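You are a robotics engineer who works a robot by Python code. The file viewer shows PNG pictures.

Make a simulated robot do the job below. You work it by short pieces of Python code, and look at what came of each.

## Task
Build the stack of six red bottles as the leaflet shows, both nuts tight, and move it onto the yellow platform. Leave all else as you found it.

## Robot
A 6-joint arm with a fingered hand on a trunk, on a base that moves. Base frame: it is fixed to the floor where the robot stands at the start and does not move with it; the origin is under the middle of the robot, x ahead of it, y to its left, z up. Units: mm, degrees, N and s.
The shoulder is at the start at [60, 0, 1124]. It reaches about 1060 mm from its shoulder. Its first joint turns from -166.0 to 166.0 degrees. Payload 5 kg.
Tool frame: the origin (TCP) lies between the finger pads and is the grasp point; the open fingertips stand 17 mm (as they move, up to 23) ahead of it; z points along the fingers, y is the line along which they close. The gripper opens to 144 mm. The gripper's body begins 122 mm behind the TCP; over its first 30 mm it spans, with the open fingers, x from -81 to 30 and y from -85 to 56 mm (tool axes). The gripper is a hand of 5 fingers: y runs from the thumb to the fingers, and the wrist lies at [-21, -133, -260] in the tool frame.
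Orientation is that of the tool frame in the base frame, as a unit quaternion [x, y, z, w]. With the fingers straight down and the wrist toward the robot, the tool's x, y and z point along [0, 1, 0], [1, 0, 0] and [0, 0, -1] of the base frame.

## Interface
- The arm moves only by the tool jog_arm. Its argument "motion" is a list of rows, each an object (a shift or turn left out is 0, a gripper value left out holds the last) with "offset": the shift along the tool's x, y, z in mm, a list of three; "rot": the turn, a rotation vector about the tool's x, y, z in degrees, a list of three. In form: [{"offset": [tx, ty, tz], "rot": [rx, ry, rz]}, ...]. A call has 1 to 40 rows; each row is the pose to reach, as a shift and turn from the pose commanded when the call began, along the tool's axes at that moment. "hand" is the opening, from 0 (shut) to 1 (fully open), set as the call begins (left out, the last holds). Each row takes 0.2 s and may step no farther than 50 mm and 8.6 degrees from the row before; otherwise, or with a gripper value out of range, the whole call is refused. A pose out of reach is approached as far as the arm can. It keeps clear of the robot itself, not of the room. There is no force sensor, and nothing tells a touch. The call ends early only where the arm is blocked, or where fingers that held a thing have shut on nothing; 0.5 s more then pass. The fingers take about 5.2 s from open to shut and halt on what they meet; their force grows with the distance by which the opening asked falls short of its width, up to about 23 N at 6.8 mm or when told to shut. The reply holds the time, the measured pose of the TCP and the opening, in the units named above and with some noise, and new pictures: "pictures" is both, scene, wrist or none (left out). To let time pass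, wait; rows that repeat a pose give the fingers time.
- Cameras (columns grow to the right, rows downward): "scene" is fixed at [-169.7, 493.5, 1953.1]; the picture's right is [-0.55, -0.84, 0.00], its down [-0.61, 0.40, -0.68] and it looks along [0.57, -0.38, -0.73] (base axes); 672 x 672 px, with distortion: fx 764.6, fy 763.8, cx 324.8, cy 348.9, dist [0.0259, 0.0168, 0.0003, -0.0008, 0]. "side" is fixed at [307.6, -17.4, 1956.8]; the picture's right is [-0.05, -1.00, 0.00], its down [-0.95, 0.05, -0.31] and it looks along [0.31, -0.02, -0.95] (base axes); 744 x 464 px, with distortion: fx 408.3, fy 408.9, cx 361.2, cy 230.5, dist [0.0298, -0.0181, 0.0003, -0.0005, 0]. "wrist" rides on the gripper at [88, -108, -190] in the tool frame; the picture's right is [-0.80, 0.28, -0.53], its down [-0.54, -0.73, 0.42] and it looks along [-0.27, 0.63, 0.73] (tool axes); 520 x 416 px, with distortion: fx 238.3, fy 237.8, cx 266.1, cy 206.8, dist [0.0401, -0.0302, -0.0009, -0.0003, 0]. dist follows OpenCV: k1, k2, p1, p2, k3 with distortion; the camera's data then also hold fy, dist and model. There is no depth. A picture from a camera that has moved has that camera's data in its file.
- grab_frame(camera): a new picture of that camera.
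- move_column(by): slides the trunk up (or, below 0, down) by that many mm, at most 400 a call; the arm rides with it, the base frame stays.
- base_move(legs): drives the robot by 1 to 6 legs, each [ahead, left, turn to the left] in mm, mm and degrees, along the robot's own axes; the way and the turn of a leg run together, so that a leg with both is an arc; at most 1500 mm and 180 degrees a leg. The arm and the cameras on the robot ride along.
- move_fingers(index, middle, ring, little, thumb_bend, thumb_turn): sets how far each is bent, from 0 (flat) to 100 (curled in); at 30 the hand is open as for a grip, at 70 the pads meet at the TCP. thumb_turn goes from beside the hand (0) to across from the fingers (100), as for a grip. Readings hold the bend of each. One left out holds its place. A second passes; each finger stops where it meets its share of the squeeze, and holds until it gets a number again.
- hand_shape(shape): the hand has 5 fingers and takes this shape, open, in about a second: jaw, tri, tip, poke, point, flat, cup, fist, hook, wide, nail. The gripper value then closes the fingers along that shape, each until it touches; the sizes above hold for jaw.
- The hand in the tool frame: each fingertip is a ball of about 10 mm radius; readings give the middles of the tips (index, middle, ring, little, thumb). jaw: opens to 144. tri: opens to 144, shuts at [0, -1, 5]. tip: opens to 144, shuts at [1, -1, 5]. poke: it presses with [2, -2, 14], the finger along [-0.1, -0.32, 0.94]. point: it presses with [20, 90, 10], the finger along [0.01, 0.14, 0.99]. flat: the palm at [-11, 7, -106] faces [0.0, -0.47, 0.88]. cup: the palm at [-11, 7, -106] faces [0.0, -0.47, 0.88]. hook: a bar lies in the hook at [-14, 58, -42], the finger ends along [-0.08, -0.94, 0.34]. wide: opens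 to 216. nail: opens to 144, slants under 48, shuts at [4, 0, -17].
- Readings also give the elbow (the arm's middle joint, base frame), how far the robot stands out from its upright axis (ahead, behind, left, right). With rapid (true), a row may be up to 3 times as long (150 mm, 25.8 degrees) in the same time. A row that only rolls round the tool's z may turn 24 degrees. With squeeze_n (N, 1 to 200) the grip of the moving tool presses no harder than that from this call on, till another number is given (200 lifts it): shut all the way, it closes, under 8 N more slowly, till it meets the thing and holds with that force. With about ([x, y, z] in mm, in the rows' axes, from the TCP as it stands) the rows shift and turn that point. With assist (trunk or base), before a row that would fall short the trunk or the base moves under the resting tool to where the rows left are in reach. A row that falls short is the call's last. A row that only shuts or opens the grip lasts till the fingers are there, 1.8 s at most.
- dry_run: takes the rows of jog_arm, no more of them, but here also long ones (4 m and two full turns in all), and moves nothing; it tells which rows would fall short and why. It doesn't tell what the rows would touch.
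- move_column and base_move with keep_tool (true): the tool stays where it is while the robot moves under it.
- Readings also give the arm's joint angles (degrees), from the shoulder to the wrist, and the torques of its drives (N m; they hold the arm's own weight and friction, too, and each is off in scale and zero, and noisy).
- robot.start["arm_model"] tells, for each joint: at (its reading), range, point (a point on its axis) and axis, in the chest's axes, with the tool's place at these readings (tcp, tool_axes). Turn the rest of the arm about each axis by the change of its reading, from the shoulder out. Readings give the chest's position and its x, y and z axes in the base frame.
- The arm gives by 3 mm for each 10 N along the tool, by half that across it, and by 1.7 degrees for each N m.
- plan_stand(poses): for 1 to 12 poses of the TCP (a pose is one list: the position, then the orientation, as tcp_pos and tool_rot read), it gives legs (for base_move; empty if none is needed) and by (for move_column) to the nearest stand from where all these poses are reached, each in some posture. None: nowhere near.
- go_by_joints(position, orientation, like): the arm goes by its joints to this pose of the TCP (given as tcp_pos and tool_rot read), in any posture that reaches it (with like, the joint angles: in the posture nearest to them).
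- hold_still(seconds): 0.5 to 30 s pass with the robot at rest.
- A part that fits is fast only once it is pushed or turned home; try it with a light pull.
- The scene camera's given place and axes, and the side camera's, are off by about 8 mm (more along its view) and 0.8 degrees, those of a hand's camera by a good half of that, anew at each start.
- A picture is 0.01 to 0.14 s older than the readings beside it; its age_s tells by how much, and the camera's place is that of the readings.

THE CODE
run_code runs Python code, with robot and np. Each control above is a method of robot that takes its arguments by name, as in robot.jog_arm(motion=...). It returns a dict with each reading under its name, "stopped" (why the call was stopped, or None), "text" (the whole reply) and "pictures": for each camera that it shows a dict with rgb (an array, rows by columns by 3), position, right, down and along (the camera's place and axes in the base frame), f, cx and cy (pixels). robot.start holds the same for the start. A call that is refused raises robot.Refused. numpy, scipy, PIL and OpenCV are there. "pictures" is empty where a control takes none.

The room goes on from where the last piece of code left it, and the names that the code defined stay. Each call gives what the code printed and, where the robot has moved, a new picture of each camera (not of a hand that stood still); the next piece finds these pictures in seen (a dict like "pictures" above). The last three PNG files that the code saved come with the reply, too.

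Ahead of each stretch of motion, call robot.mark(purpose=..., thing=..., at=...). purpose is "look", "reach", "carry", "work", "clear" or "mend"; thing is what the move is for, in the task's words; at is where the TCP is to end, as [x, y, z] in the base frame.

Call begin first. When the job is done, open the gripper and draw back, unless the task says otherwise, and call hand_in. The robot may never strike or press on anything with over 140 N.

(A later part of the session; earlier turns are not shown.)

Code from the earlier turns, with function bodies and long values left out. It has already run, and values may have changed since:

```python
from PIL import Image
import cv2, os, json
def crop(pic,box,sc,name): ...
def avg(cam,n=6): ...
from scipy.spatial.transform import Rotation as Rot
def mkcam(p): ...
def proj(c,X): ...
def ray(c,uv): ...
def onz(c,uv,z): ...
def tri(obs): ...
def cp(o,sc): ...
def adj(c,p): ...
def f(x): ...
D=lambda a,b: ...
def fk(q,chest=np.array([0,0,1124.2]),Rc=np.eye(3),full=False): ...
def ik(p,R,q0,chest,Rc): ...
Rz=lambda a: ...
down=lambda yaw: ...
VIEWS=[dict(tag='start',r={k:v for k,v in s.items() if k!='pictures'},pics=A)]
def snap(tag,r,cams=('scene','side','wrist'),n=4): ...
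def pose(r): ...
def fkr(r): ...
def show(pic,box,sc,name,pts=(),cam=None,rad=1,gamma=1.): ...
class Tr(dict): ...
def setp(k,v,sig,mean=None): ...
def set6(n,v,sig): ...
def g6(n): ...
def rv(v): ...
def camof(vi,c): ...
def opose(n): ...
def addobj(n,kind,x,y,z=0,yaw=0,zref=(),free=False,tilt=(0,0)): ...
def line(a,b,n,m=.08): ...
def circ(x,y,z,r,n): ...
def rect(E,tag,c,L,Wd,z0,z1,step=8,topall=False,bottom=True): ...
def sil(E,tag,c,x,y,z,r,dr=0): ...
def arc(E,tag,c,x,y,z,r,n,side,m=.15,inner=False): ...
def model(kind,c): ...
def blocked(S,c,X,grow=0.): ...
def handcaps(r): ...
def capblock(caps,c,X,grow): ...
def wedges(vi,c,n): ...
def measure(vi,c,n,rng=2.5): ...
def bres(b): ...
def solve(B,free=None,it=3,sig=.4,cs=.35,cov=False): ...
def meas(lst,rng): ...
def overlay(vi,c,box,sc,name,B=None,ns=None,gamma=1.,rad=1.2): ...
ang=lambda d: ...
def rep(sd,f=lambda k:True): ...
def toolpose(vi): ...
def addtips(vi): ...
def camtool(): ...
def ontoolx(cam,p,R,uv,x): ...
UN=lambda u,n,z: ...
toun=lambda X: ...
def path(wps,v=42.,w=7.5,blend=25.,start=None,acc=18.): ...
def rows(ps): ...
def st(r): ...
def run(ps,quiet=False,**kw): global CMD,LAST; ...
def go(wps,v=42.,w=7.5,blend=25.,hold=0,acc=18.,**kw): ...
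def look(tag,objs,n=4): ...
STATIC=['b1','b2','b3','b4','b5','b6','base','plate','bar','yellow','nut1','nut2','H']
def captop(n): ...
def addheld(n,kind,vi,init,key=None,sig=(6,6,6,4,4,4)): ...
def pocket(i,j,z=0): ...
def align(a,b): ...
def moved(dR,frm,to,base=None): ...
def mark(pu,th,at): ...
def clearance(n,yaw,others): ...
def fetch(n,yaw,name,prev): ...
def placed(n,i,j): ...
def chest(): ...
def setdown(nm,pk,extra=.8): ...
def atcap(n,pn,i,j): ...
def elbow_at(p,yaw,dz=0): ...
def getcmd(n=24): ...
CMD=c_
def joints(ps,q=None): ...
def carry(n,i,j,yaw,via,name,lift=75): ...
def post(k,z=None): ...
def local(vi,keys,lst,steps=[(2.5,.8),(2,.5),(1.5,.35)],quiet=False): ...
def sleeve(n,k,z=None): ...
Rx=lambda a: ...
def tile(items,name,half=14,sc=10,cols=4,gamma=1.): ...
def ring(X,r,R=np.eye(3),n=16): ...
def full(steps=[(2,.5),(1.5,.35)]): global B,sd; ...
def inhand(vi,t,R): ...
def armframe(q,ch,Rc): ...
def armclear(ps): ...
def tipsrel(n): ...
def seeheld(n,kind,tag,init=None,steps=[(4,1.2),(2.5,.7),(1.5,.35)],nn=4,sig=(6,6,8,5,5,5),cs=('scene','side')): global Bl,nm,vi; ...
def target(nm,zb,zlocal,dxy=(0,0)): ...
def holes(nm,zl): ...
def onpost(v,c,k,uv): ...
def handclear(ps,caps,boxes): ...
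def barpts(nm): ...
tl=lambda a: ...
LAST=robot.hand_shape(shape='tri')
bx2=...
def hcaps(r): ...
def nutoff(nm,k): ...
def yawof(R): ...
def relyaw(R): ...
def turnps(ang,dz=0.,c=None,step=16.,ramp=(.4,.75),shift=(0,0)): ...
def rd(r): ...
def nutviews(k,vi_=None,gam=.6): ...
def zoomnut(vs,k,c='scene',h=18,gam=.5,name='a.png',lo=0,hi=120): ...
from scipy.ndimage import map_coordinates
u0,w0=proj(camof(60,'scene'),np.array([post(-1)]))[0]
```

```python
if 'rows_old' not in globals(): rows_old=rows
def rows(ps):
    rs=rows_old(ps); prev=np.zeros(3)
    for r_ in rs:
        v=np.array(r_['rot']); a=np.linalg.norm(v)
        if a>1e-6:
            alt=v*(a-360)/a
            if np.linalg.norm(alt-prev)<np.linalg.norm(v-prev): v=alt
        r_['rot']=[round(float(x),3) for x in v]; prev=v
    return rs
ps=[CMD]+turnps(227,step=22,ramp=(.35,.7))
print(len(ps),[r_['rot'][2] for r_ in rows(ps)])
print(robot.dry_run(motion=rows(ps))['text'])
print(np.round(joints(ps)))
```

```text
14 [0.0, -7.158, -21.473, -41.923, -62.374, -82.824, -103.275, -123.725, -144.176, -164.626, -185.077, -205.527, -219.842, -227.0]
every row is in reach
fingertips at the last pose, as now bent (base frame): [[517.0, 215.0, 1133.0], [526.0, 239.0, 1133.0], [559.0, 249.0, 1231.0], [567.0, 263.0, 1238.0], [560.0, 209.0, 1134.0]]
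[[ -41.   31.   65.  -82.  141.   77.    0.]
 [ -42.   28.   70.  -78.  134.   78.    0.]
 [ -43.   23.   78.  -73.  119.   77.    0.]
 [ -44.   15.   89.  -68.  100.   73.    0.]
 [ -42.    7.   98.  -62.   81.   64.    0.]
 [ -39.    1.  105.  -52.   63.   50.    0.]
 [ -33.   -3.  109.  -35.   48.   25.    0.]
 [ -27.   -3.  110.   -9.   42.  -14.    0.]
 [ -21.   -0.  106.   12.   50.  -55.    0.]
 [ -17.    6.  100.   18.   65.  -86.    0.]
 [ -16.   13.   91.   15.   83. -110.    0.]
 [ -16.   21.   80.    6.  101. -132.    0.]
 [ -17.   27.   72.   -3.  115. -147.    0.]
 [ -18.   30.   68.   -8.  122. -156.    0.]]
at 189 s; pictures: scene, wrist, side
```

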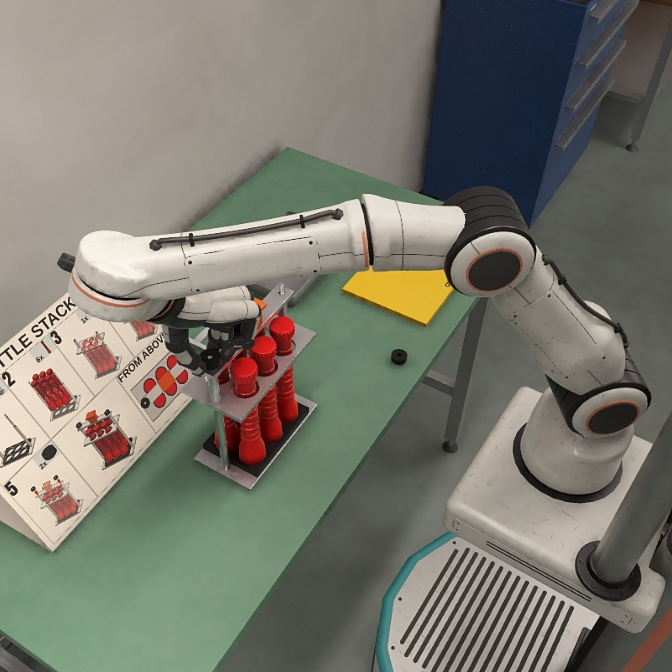

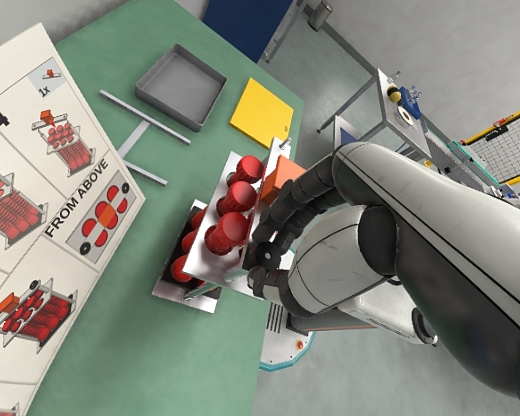

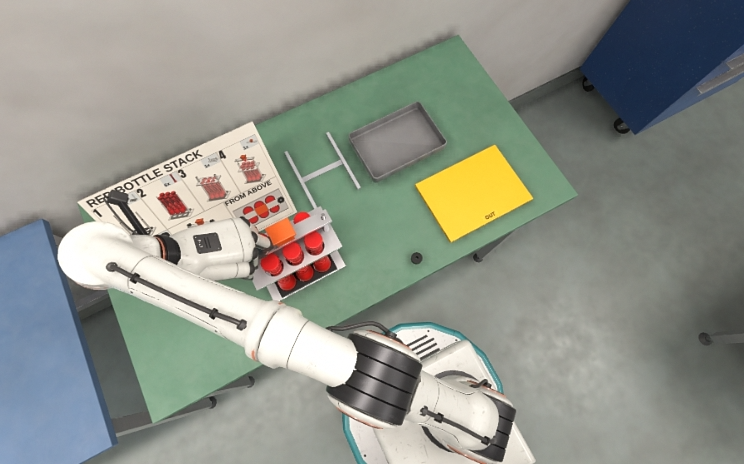

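```python
def turnps2(ang,dz=0.,c=None,step=18.,jmax=22.,acc=6.,shift=(0,0)):
    p,R=CMD; c=p+R@np.array([0,.5,0]) if c is None else c
    f=lambda k:(c+Rz(ang*k)@(p-c)+np.array([shift[0],shift[1],dz])*k, Rz(ang*k)@R)
    n=max(3,int(abs(ang)/2)); s=np.linspace(0,1,n+1); da=abs(ang)/n
    J=np.array(joints([f(k) for k in s]))[:,:6]; dj=np.abs(np.diff(J,axis=0)).max(1)
    v=np.minimum(step,jmax*da/dj); a=(s[:-1]+s[1:])/2*abs(ang)
    v=np.minimum(v,np.minimum(np.sqrt(2*acc*a),np.sqrt(2*acc*(abs(ang)-a))))
    T=np.r_[0,np.cumsum(da/v)]; m=int(np.ceil(T[-1]))
    return [f(k) for k in np.interp(np.arange(1,m+1)/m*T[-1],T,s)]
ps=turnps2(227)
print(len(ps),np.round(np.diff([0]+[r_['rot'][2] for r_ in rows(ps)])))
print(VIEWS[54]['r']['finger_gap'],VIEWS[54]['r']['fingertips'])
print(handclear(ps,hcaps(VIEWS[54]['r']),[bx2[5]]))
print(handclear(ps,hcaps(LAST),[bx2[5]]))
print(hcaps(VIEWS[54]['r']))
```

```text
17 [ -5. -10. -16. -18. -18. -18. -17. -12. -10. -10. -12. -14. -17. -18. -16. -10.  -5.]
40.9 [[11.8, 31.2, 5.5], [-11.8, 30.9, 5.0], [-34.5, -9.9, -78.2], [-51.8, -11.4, -88.2], [-0.2, -32.0, 3.7]]
[ 5.  3.  4. 11. 18. 17. 17. 20. 26. 33. 26. 21. 17. 17. 19. 23. 25.]
[ 9.  8.  8. 13. 25. 23. 23. 25. 27. 33. 30. 25. 22. 22. 24. 26. 27.]
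[(array([ 12.,  45., -88.]), array([ 11.9 ,  51.84, -39.22]), 14), (array([ 11.9 ,  51.84, -39.22]), array([11.8, 31.2,  5.5]), 12), (array([-13.,  50., -92.]), array([-12.4 ,  60.55, -39.54]), 14), (array([-12.4 ,  60.55, -39.54]), array([-11.8,  30.9,   5. ]), 12), (array([-37.,  45., -88.]), array([-35.75,  23.74, -48.42]), 14), (array([-35.75,  23.74, -48.42]), array([-34.5,  -9.9, -78.2]), 12), (array([-58.,  35., -88.]), array([-54.9 ,  11.64, -50.88]), 14), (array([-54.9 ,  11.64, -50.88]), array([-51.8, -11.4, -88.2]), 12), (array([   5.,  -45., -115.]), array([  2.66, -45.15, -61.59]), 25), (array([  2.66, -45.15, -61.59]), array([ -0.2, -32. ,   3.7]), 14.5), (array([   0.,   30., -105.]), array([   0.,  -60., -165.]), 28), (array([ -45.,   25., -105.]), array([ -40.,  -60., -165.]), 32), (array([ -21.,  -70., -180.]), array([ -21., -133., -260.]), 48), (array([-66.,  30., -92.]), array([ -55.,  -50., -155.]), 17), (array([  88., -108., -190.]), array([  20.,  -85., -200.]), 22)]
at 189 s; pictures: none, as the robot has not moved
```

```python
mark('work','left nut',CMD[0])
ps=[CMD]+turnps2(227,dz=.6)
r=run(ps,quiet=True,hand=37/144)
rd(LAST)
vi=look('rewound1',STATIC); nutviews(-1); zoomnut([58,vi],-1,'side',h=12,gam=.8,name='b.png'); zoomnut([58,60,vi],-1,'wrist',h=27,gam=.8,name='c.png')
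```

```text
t 194.0 dp [ 0.  -0.7  0.1] yaw cmd/meas 130.0 130.0 tq [-2.78, -28.65, 1.1, -13.0, 3.11, 2.01, -0.06] gap 36.8 tips [12.9, 28.9, 5.9] [-13.4, 28.1, 5.9] [0.2, -29.3, 4.2] None
at 194 s; pictures: scene, wrist, side, a.png, b.png, c.png
```

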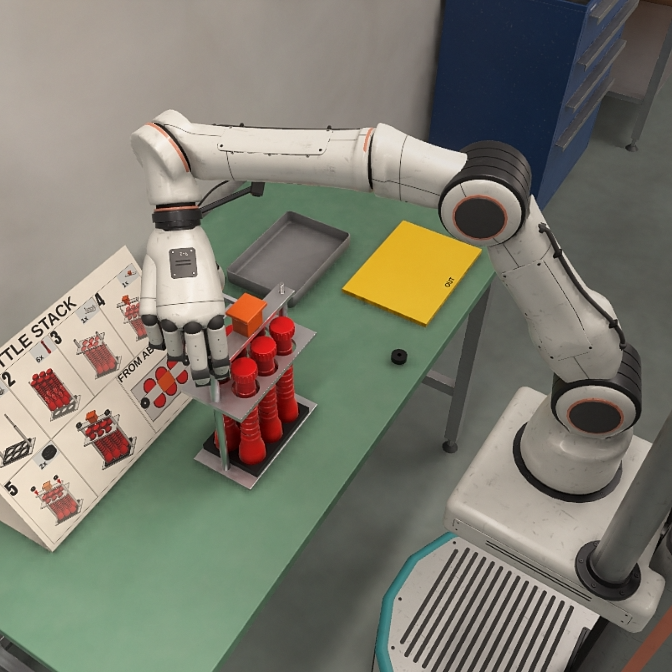

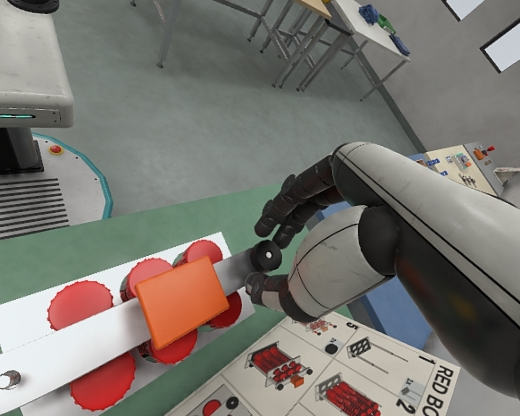

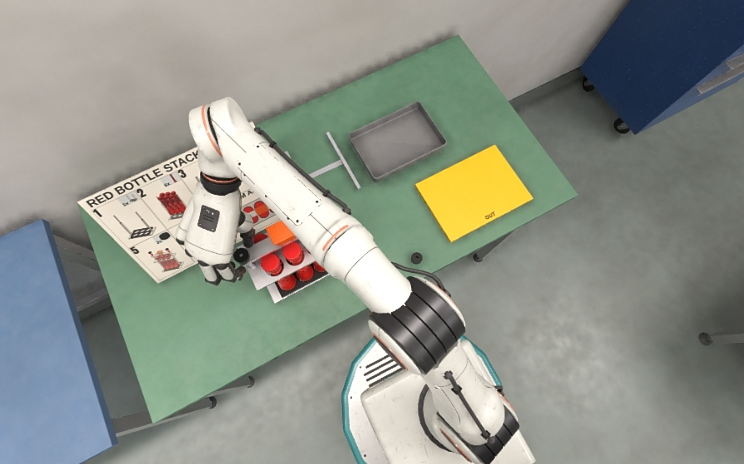

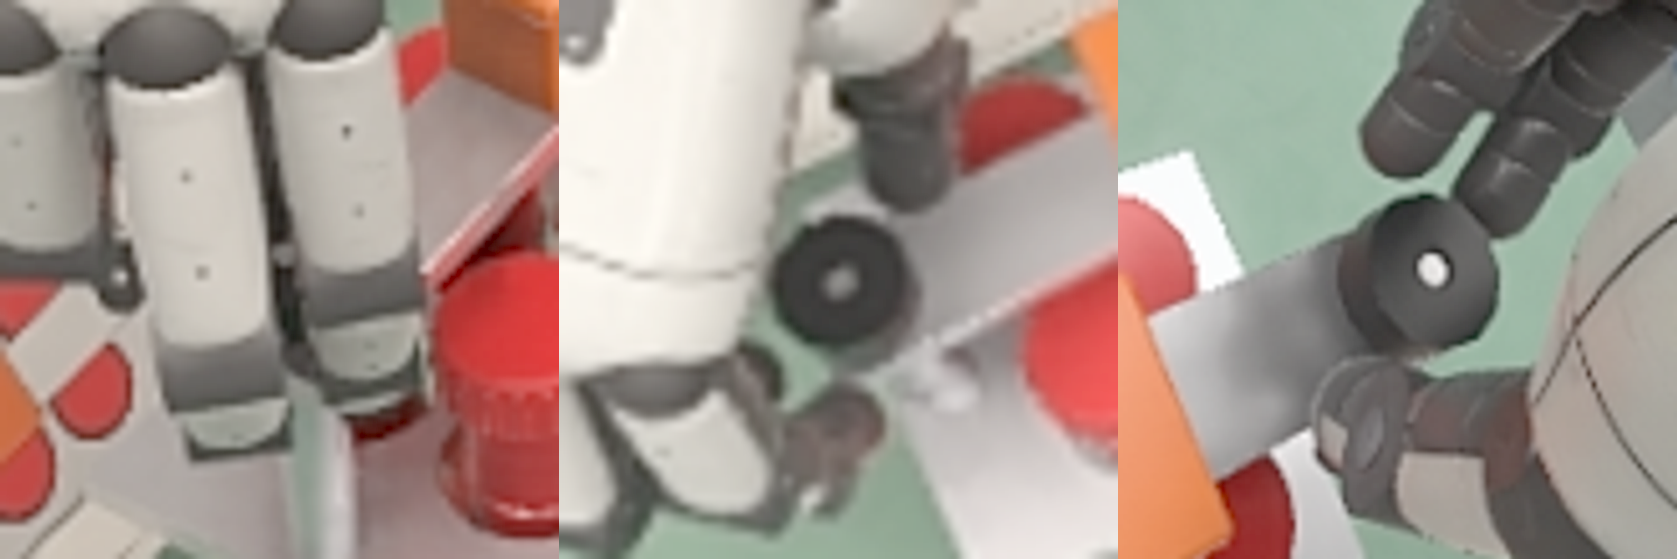

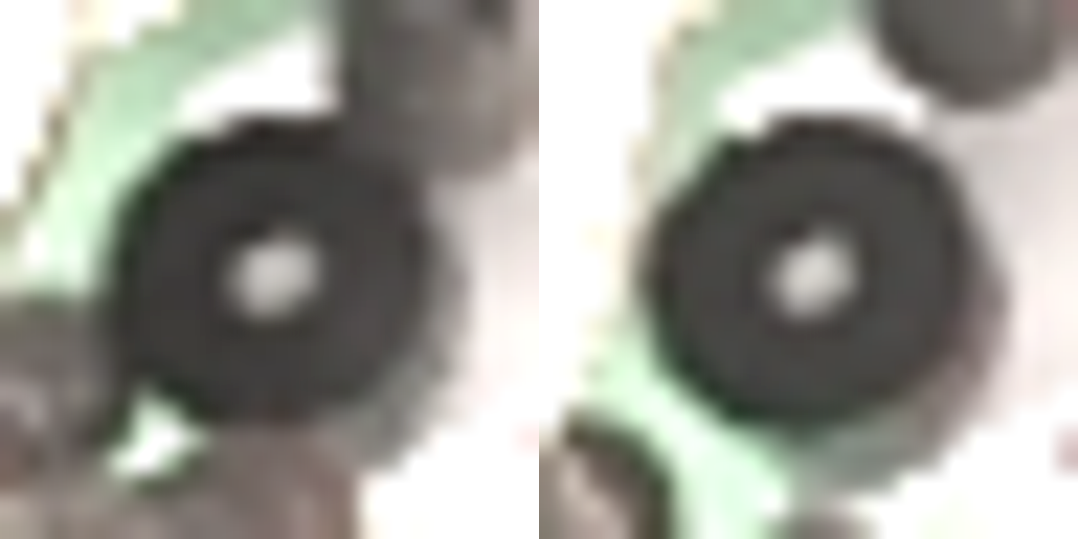

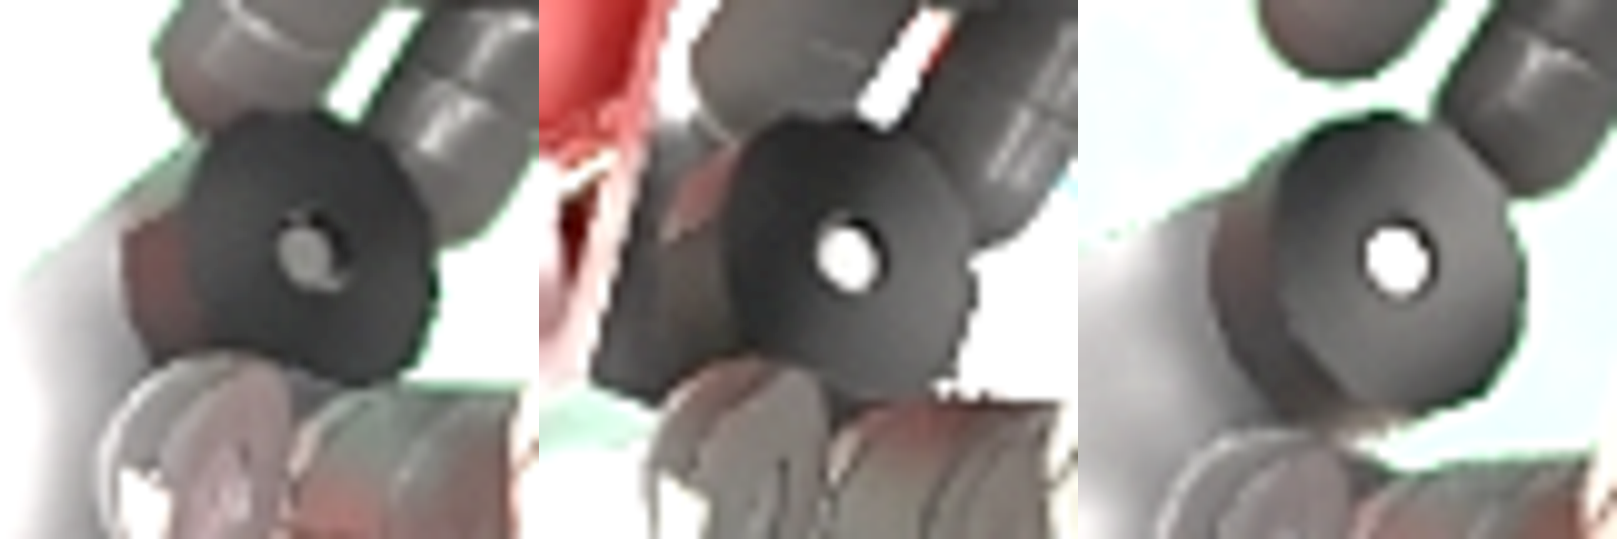

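```python
from scipy.optimize import least_squares
from scipy.spatial import ConvexHull
def nuth(v,k,h0=0.,name=None,c='wrist'):
    cam=camof(v,c); im=VIEWS[v]['pics'][c]['rgb'].astype(float); g=im.mean(2); P=post(k)
    th=np.radians(np.arange(0,360,6.)); E=np.c_[np.cos(th),np.sin(th),0*th]
    def top(x): return proj(cam,P+[x[0],x[1],x[2]]+E*x[3])
    def bot(x): return proj(cam,P+[x[0],x[1],x[2]-11.9]+E*x[3])
    def tip(x): return proj(cam,P+[x[0],x[1],0]+E[::3]*x[4])
    def nrm(uv): t=np.roll(uv,-1,0)-np.roll(uv,1,0); n=np.c_[t[:,1],-t[:,0]]; n/=np.linalg.norm(n,axis=1)[:,None]; return n*np.sign(((uv-uv.mean(0))*n).sum())
    x=np.array([0,0,h0,15.85,3.6])
    for rng in (3,2,1.5,1.2):
        M=[]
        d=bot(x).mean(0)-top(x).mean(0); d/=np.linalg.norm(d)
        for f,sg in ((top,1),(bot,1),(tip,-1)):
            uv=f(x); n=nrm(uv); s=np.arange(-rng,rng+.01,.1)
            for i in range(len(uv)):
                if f is bot and n[i]@d<.15: continue
                if f is top and n[i]@d>-.1: continue
                if f is tip and x[2]<-.7 and n[i]@d>.2: continue
                q=uv[i]+s[:,None]*n[i]; pf=lambda o:map_coordinates(g,[(q+o*n[i])[:,1],(q+o*n[i])[:,0]],order=1)
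                gr=sg*(pf(.6)-pf(-.6)); j=gr.argmax()
                if gr[j]>14 and 0<j<len(s)-1:
                    w=np.maximum(gr-gr[j]*.5,0); M.append((f,i,uv[i]+n[i]*(w@s/w.sum()),n[i]))
        def res(x):
            U={f:f(x) for f in (top,bot,tip)}
            return np.r_[[ (U[f][i]-q)@n for f,i,q,n in M],(x[3]-15.85)*2,(x[4]-3.6)*1]
        so=least_squares(res,x,loss='cauchy',f_scale=.25); x=so.x
    print('view',v,'nut top - post tip %.2f'%x[2],'axis',np.round(x[:2],2),'r',np.round(x[3:],2),[sum(m[0] is f for m in M) for f in (top,bot,tip)],'res %.2f'%np.median(abs(so.fun)))
    u,w=top(x).mean(0).astype(int); h=27 if c=='wrist' else 18
    return x,show(VIEWS[v]['pics'][c],(u-h,w-h,u+h,w+h),540/(2*h),name,pts=[np.array([m[2] for m in M]),np.vstack([top(x),tip(x)])],gamma=.6,rad=2)
Image.fromarray(np.hstack([nuth(v,-1)[1] for v in (58,59,61)])).save('a.png')
```

```text
view 58 nut top - post tip 1.63 axis [-0.18  0.02] r [15.72  3.01] [20, 13, 19] res 0.09
view 59 nut top - post tip 1.52 axis [ 0.   -0.02] r [15.68  3.04] [22, 11, 20] res 0.12
view 61 nut top - post tip 1.01 axis [-0.13  1.15] r [15.67  3.07] [21, 20, 20] res 0.10
at 194 s; pictures: a.png
```

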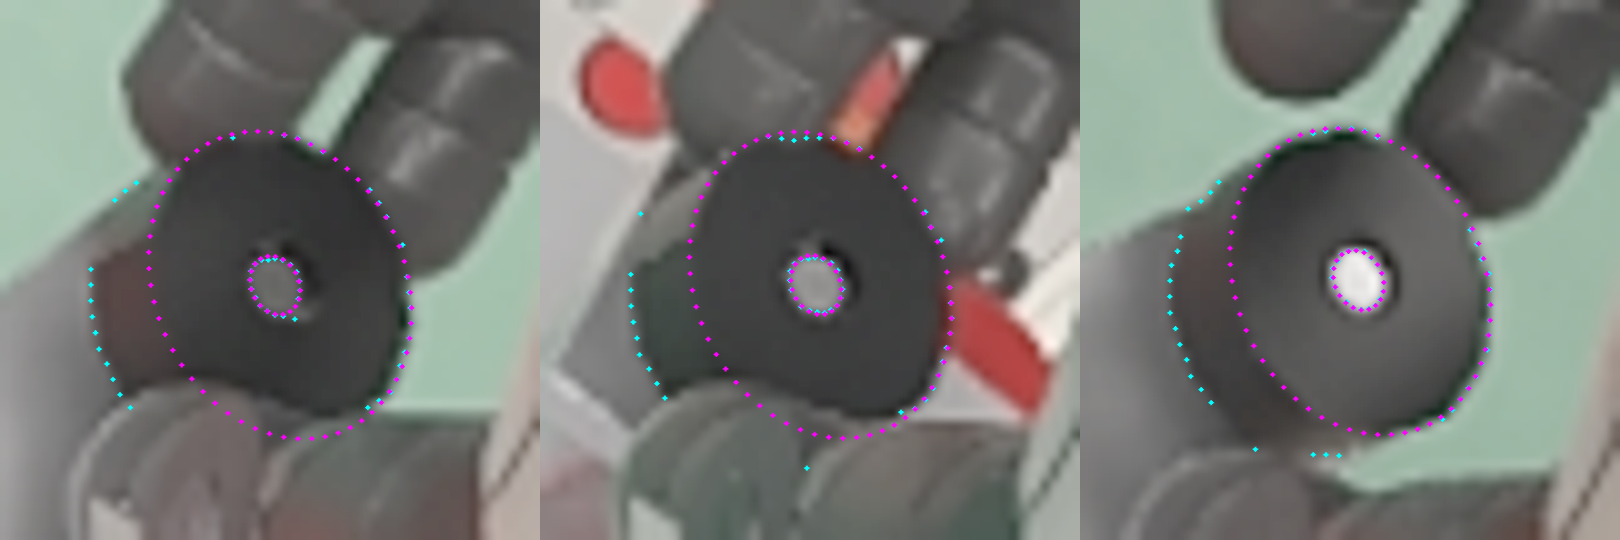

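```python
def stroke(ang,dz,sq=12,step=14):
    r=run([CMD],quiet=True,hand=0,squeeze_n=sq); rd(LAST)
    ps=turnps2(ang,dz=dz,step=step,jmax=20)
    r=run(ps,quiet=True); rd(LAST)
stroke(-227,-1.5)
vi=look('scr3',STATIC); local(vi,[],[(vi,'wrist',None)],quiet=True); print(toolpose(vi)[0],CMD[0]); nutviews(-1); x,_=nuth(vi,-1,name='b.png')
```

```text
t 195.5 dp [ 0.  -1.1 -1.3] yaw cmd/meas 130.0 129.8 tq [-1.64, -29.16, 0.51, -14.07, 2.88, 1.51, -0.25] gap 23.0 tips [13.5, 19.3, 6.3] [-11.8, 21.8, 5.4] [-1.0, -24.4, 4.4] None
t 200.0 dp [ 1.  -0.5  1. ] yaw cmd/meas -97.0 -97.1 tq [-2.38, -28.78, 0.7, -12.83, -1.01, -0.38, -0.05] gap 22.4 tips [12.7, 17.0, 5.9] [-13.2, 20.6, 6.2] [-1.6, -23.6, 4.4] None
[ 537.4   218.98 1137.04] [ 537.46  219.99 1137.99]
view 62 nut top - post tip -0.27 axis [-0.39  0.2 ] r [15.85  3.01] [15, 1, 20] res 0.11
at 200 s; pictures: scene, wrist, side, a.png, b.png
```

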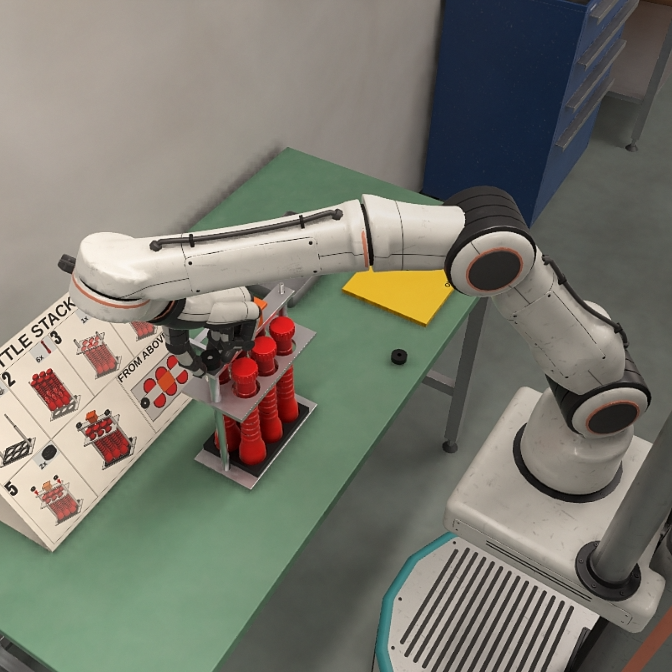

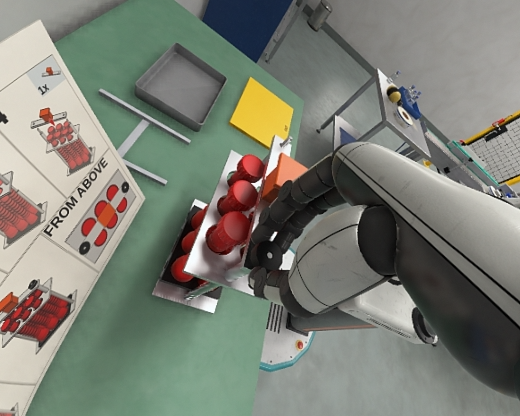

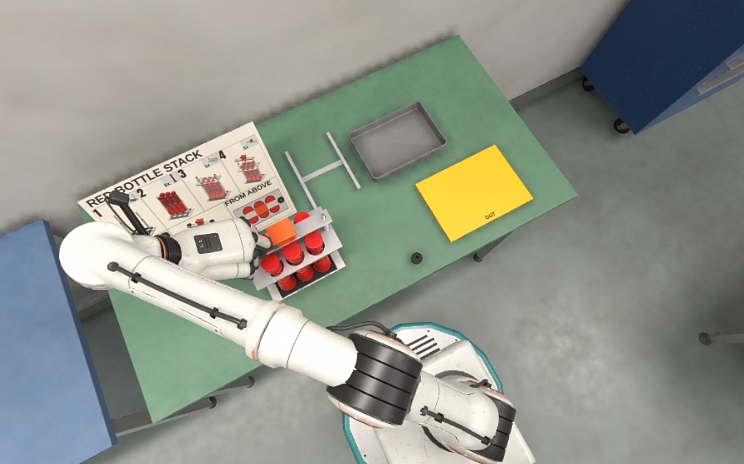

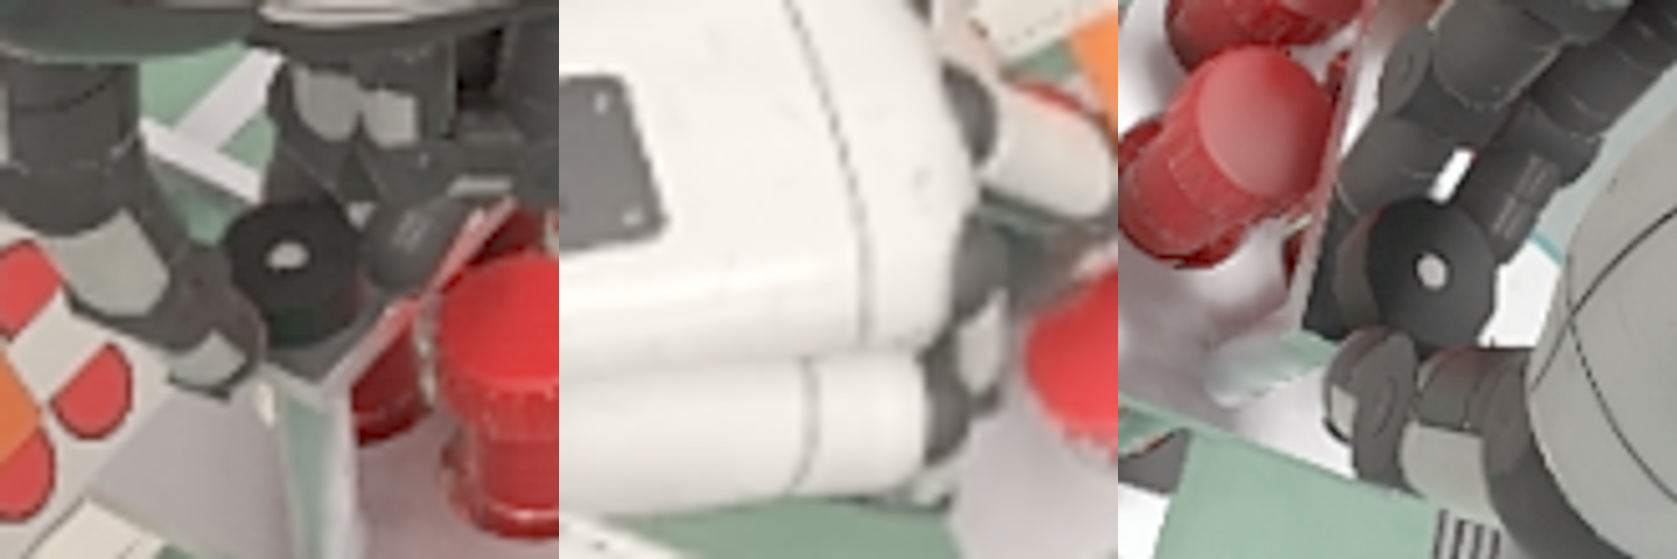

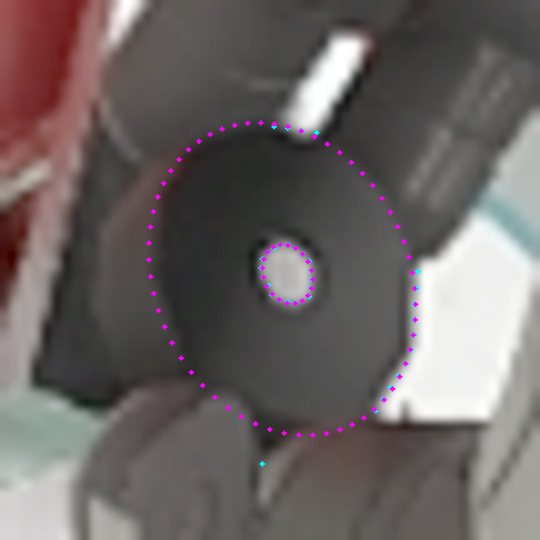

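```python
box=(175,270,325,420)
Image.fromarray(np.hstack([show(VIEWS[v]['pics']['scene'],box,5.5,None,gamma=.8) for v in (60,62)])).save('a.png')
box=(190,120,320,310)
Image.fromarray(np.hstack([show(VIEWS[v]['pics']['wrist'],box,5.5,None,gamma=.8) for v in (60,62)])).save('b.png')
d=np.abs(VIEWS[62]['pics']['scene']['rgb'].astype(float)-VIEWS[60]['pics']['scene']['rgb'].astype(float))
show(np.clip(d*4,0,255).astype(np.uint8),(165,260,345,500),4,'c.png')
```

```text
at 200 s; pictures: a.png, b.png, c.png
```

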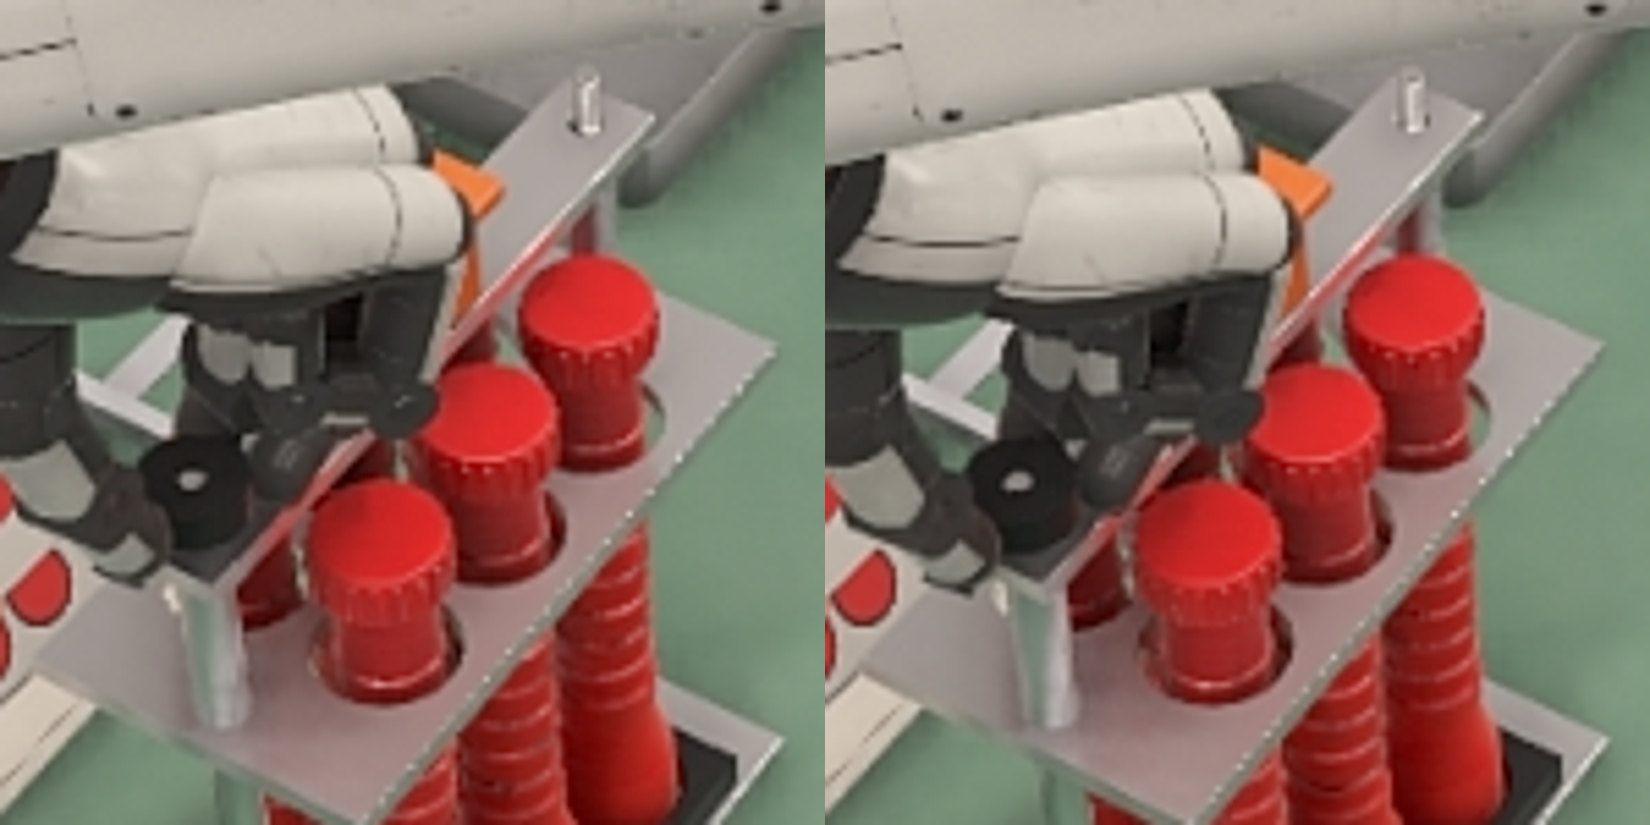

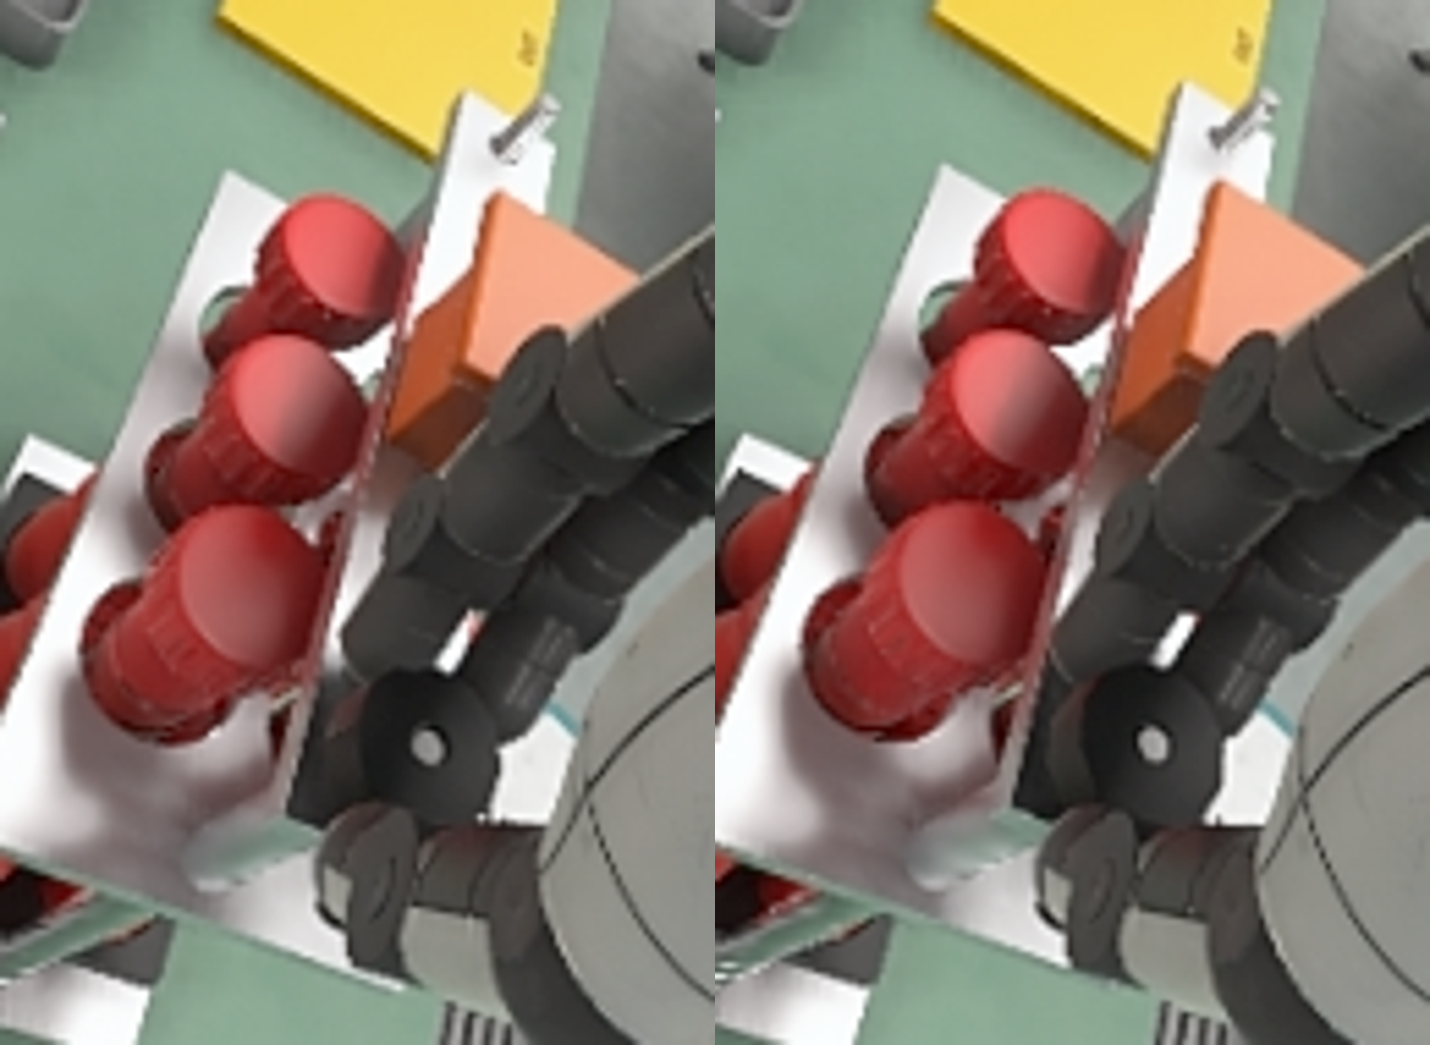

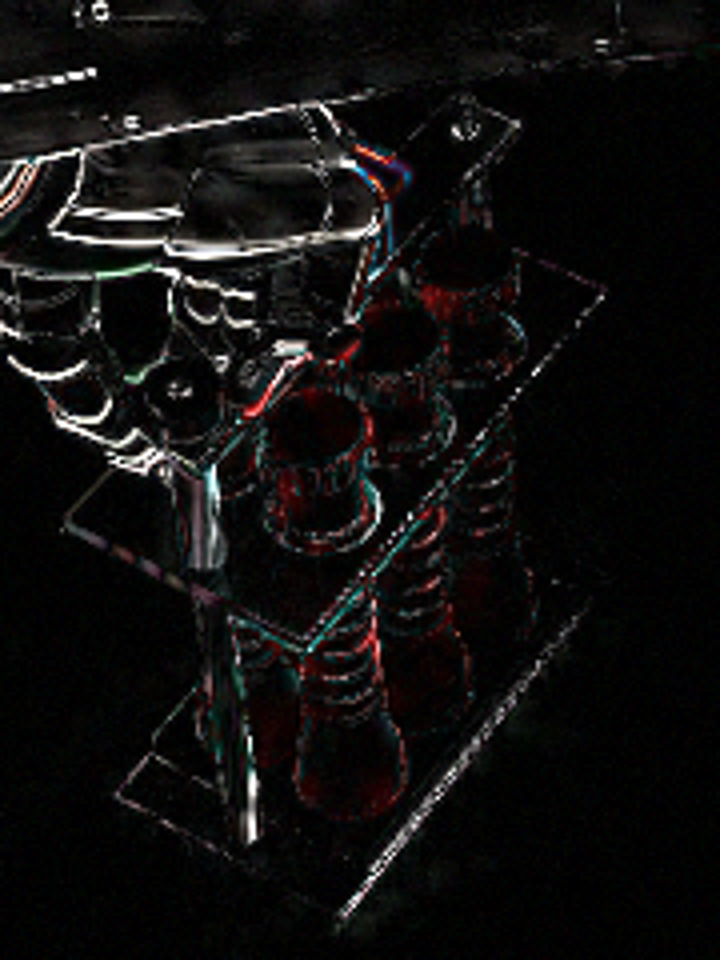

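```python
def rewind(k,yaw,z,off=(0,0)):
    p,R=CMD; c=p+R@np.array([0,.5,0]); ang=yaw-relyaw(R)
    ps=[CMD]+turnps2(ang,dz=z-p[2],shift=off)
    run(ps,quiet=True,hand=37/144); rd(LAST)
def chk(k,tag,h0=0.):
    global vi
    vi=look(tag,STATIC); local(vi,[],[(vi,'wrist',None)],quiet=True); print('tool',toolpose(vi)[0],'cmd',CMD[0]); nutviews(k); x,_=nuth(vi,k,h0,name='b.png')
    p,R=toolpose(vi); print('nut axis in tool',R.T@(post(k)+[x[0],x[1],x[2]]-p)); return x
rewind(-1,130,1140.2,off=(-.3,-.2))
x=chk(-1,'rewound2')
```

```text
t 205.0 dp [ 0.4 -0.2 -0.2] yaw cmd/meas 130.0 130.0 tq [-2.37, -28.28, 0.92, -13.62, 3.07, 2.2, -0.06] gap 39.3 tips [12.4, 29.4, 5.3] [-11.5, 28.7, 5.2] [-0.4, -29.8, 3.8] None
tool [ 537.76  219.77 1139.54] cmd [ 537.77  219.11 1140.2 ]
view 63 nut top - post tip 0.12 axis [-0.67  0.06] r [15.6   3.14] [23, 22, 20] res 0.14
nut axis in tool [ 0.87  0.85 -0.25]
at 205 s; pictures: scene, wrist, side, a.png, b.png
```

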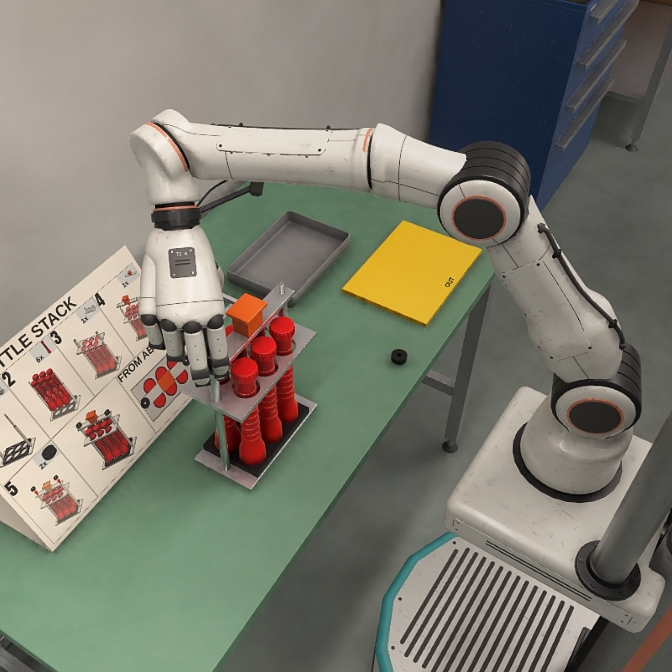

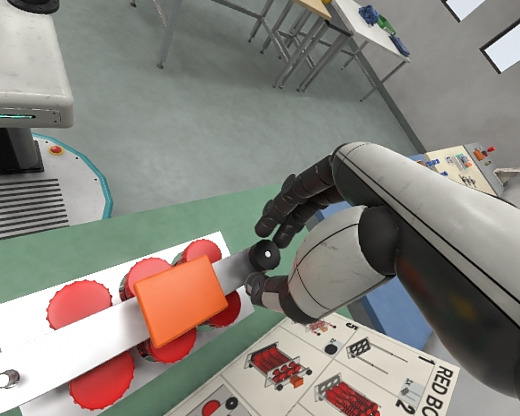

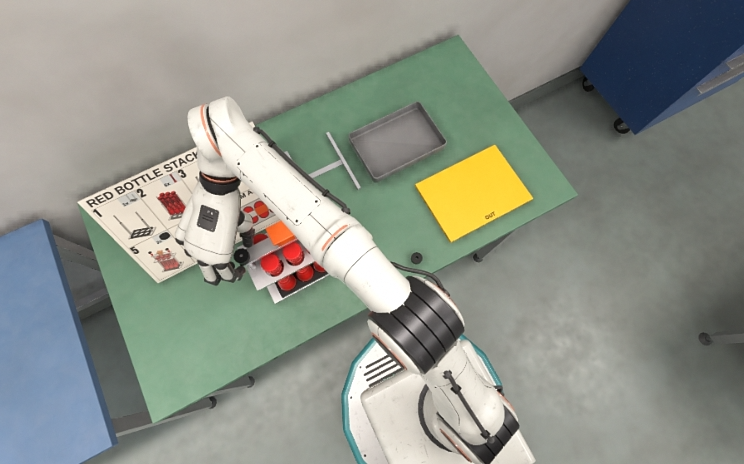

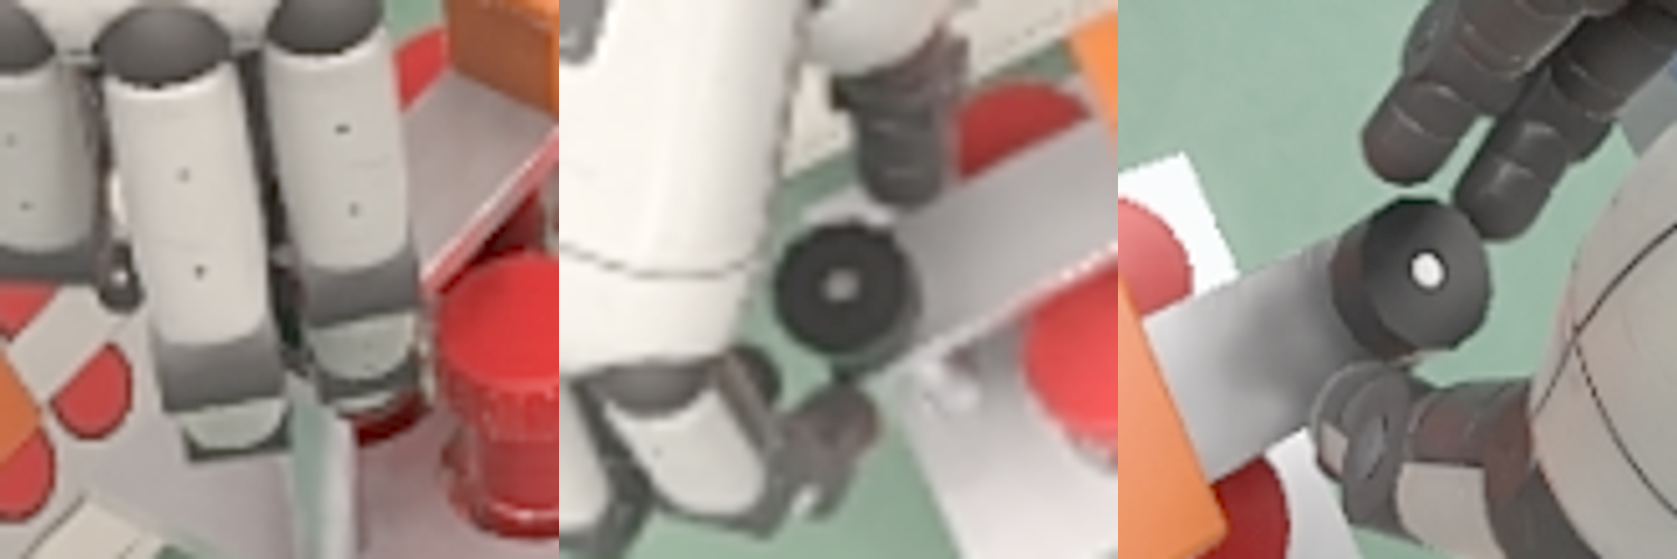

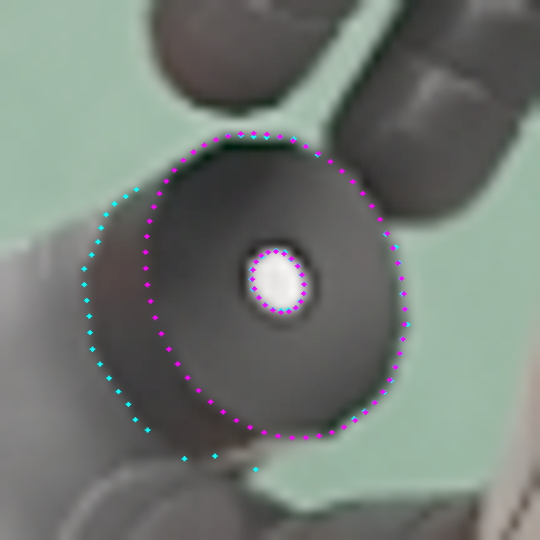

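```python
def patchshift(a,b,box):
    x0,y0,x1,y1=box; A=a.astype(np.float32).mean(2); B=b.astype(np.float32).mean(2); m=12
    res=cv2.matchTemplate(B[y0-m:y1+m,x0-m:x1+m],A[y0:y1,x0:x1],cv2.TM_CCOEFF_NORMED); j,i=np.unravel_index(res.argmax(),res.shape)
    def sub(l,c,r): return .5*(l-r)/(l-2*c+r)
    if 0<i<2*m and 0<j<2*m: return np.array([i-m+sub(*res[j,i-1:i+2]),j-m+sub(*res[j-1:j+2,i]),res.max()])
    return np.array([i-m,j-m,res.max()])
PB_=[(300,395,324,417),(240,476,264,496),(188,448,206,468)]
def stroke(parts,dz,sq=12,step=14,grip=True):
    ref=robot.grab_frame(camera='scene')['pictures']['scene']['rgb']
    if grip: run([CMD],quiet=True,hand=0,squeeze_n=sq); rd(LAST)
    for a in parts:
        run(turnps2(a,dz=dz*a/sum(parts),step=step,jmax=20),quiet=True); rd(LAST)
        now=robot.grab_frame(camera='scene')['pictures']['scene']['rgb']
        S=np.array([patchshift(ref,now,b) for b in PB_]); e=relyaw(Rot.from_quat(LAST['tool_rot']).as_matrix())-relyaw(CMD[1])
        print('   stack shift px',np.round(S,2).tolist(),'lag %.2f'%e)
        if np.abs(S[:,:2]).max()>1.5 or e>.35: print('halt'); return False
    return True
ok=stroke([-113,-114],-.9)
x=chk(-1,'scr4',-.7)
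```

```text
t 206.5 dp [ 0.1 -0.1 -0.4] yaw cmd/meas 130.0 130.0 tq [-1.29, -30.26, 0.7, -12.9, 2.71, 1.88, -0.08] gap 23.5 tips [12.1, 20.0, 5.2] [-12.0, 21.5, 5.9] [-1.2, -22.3, 3.8] None
t 209.5 dp [ 0.3 -0.1 -0.8] yaw cmd/meas 17.0 16.9 tq [-2.8, -20.04, 0.8, -17.77, 0.59, -2.58, -0.03] gap 21.2 tips [13.1, 19.0, 6.1] [-12.6, 20.0, 4.7] [-1.2, -22.3, 3.8] None
   stack shift px [[-0.02, 0.0, 1.0], [0.01, 0.0, 1.0], [0.04, -0.01, 1.0]] lag -0.05
t 211.9 dp [ 0.4  1.  -0.9] yaw cmd/meas -97.0 -97.1 tq [-1.82, -28.81, 0.88, -14.12, -1.5, -1.02, 0.04] gap 21.2 tips [12.7, 19.6, 6.4] [-13.1, 19.8, 6.3] [-1.2, -22.3, 3.8] None
   stack shift px [[-0.02, -0.04, 1.0], [-0.04, -0.07, 0.99], [0.01, -0.02, 1.0]] lag -0.11
tool [ 536.03  219.58 1138.74] cmd [ 537.16  219.79 1139.3 ]
view 64 nut top - post tip -0.82 axis [-0.31  0.07] r [15.83  3.17] [16, 0, 11] res 0.10
nut axis in tool [ 0.82  0.52 -0.11]
at 212 s; pictures: scene, wrist, side, a.png, b.png
```

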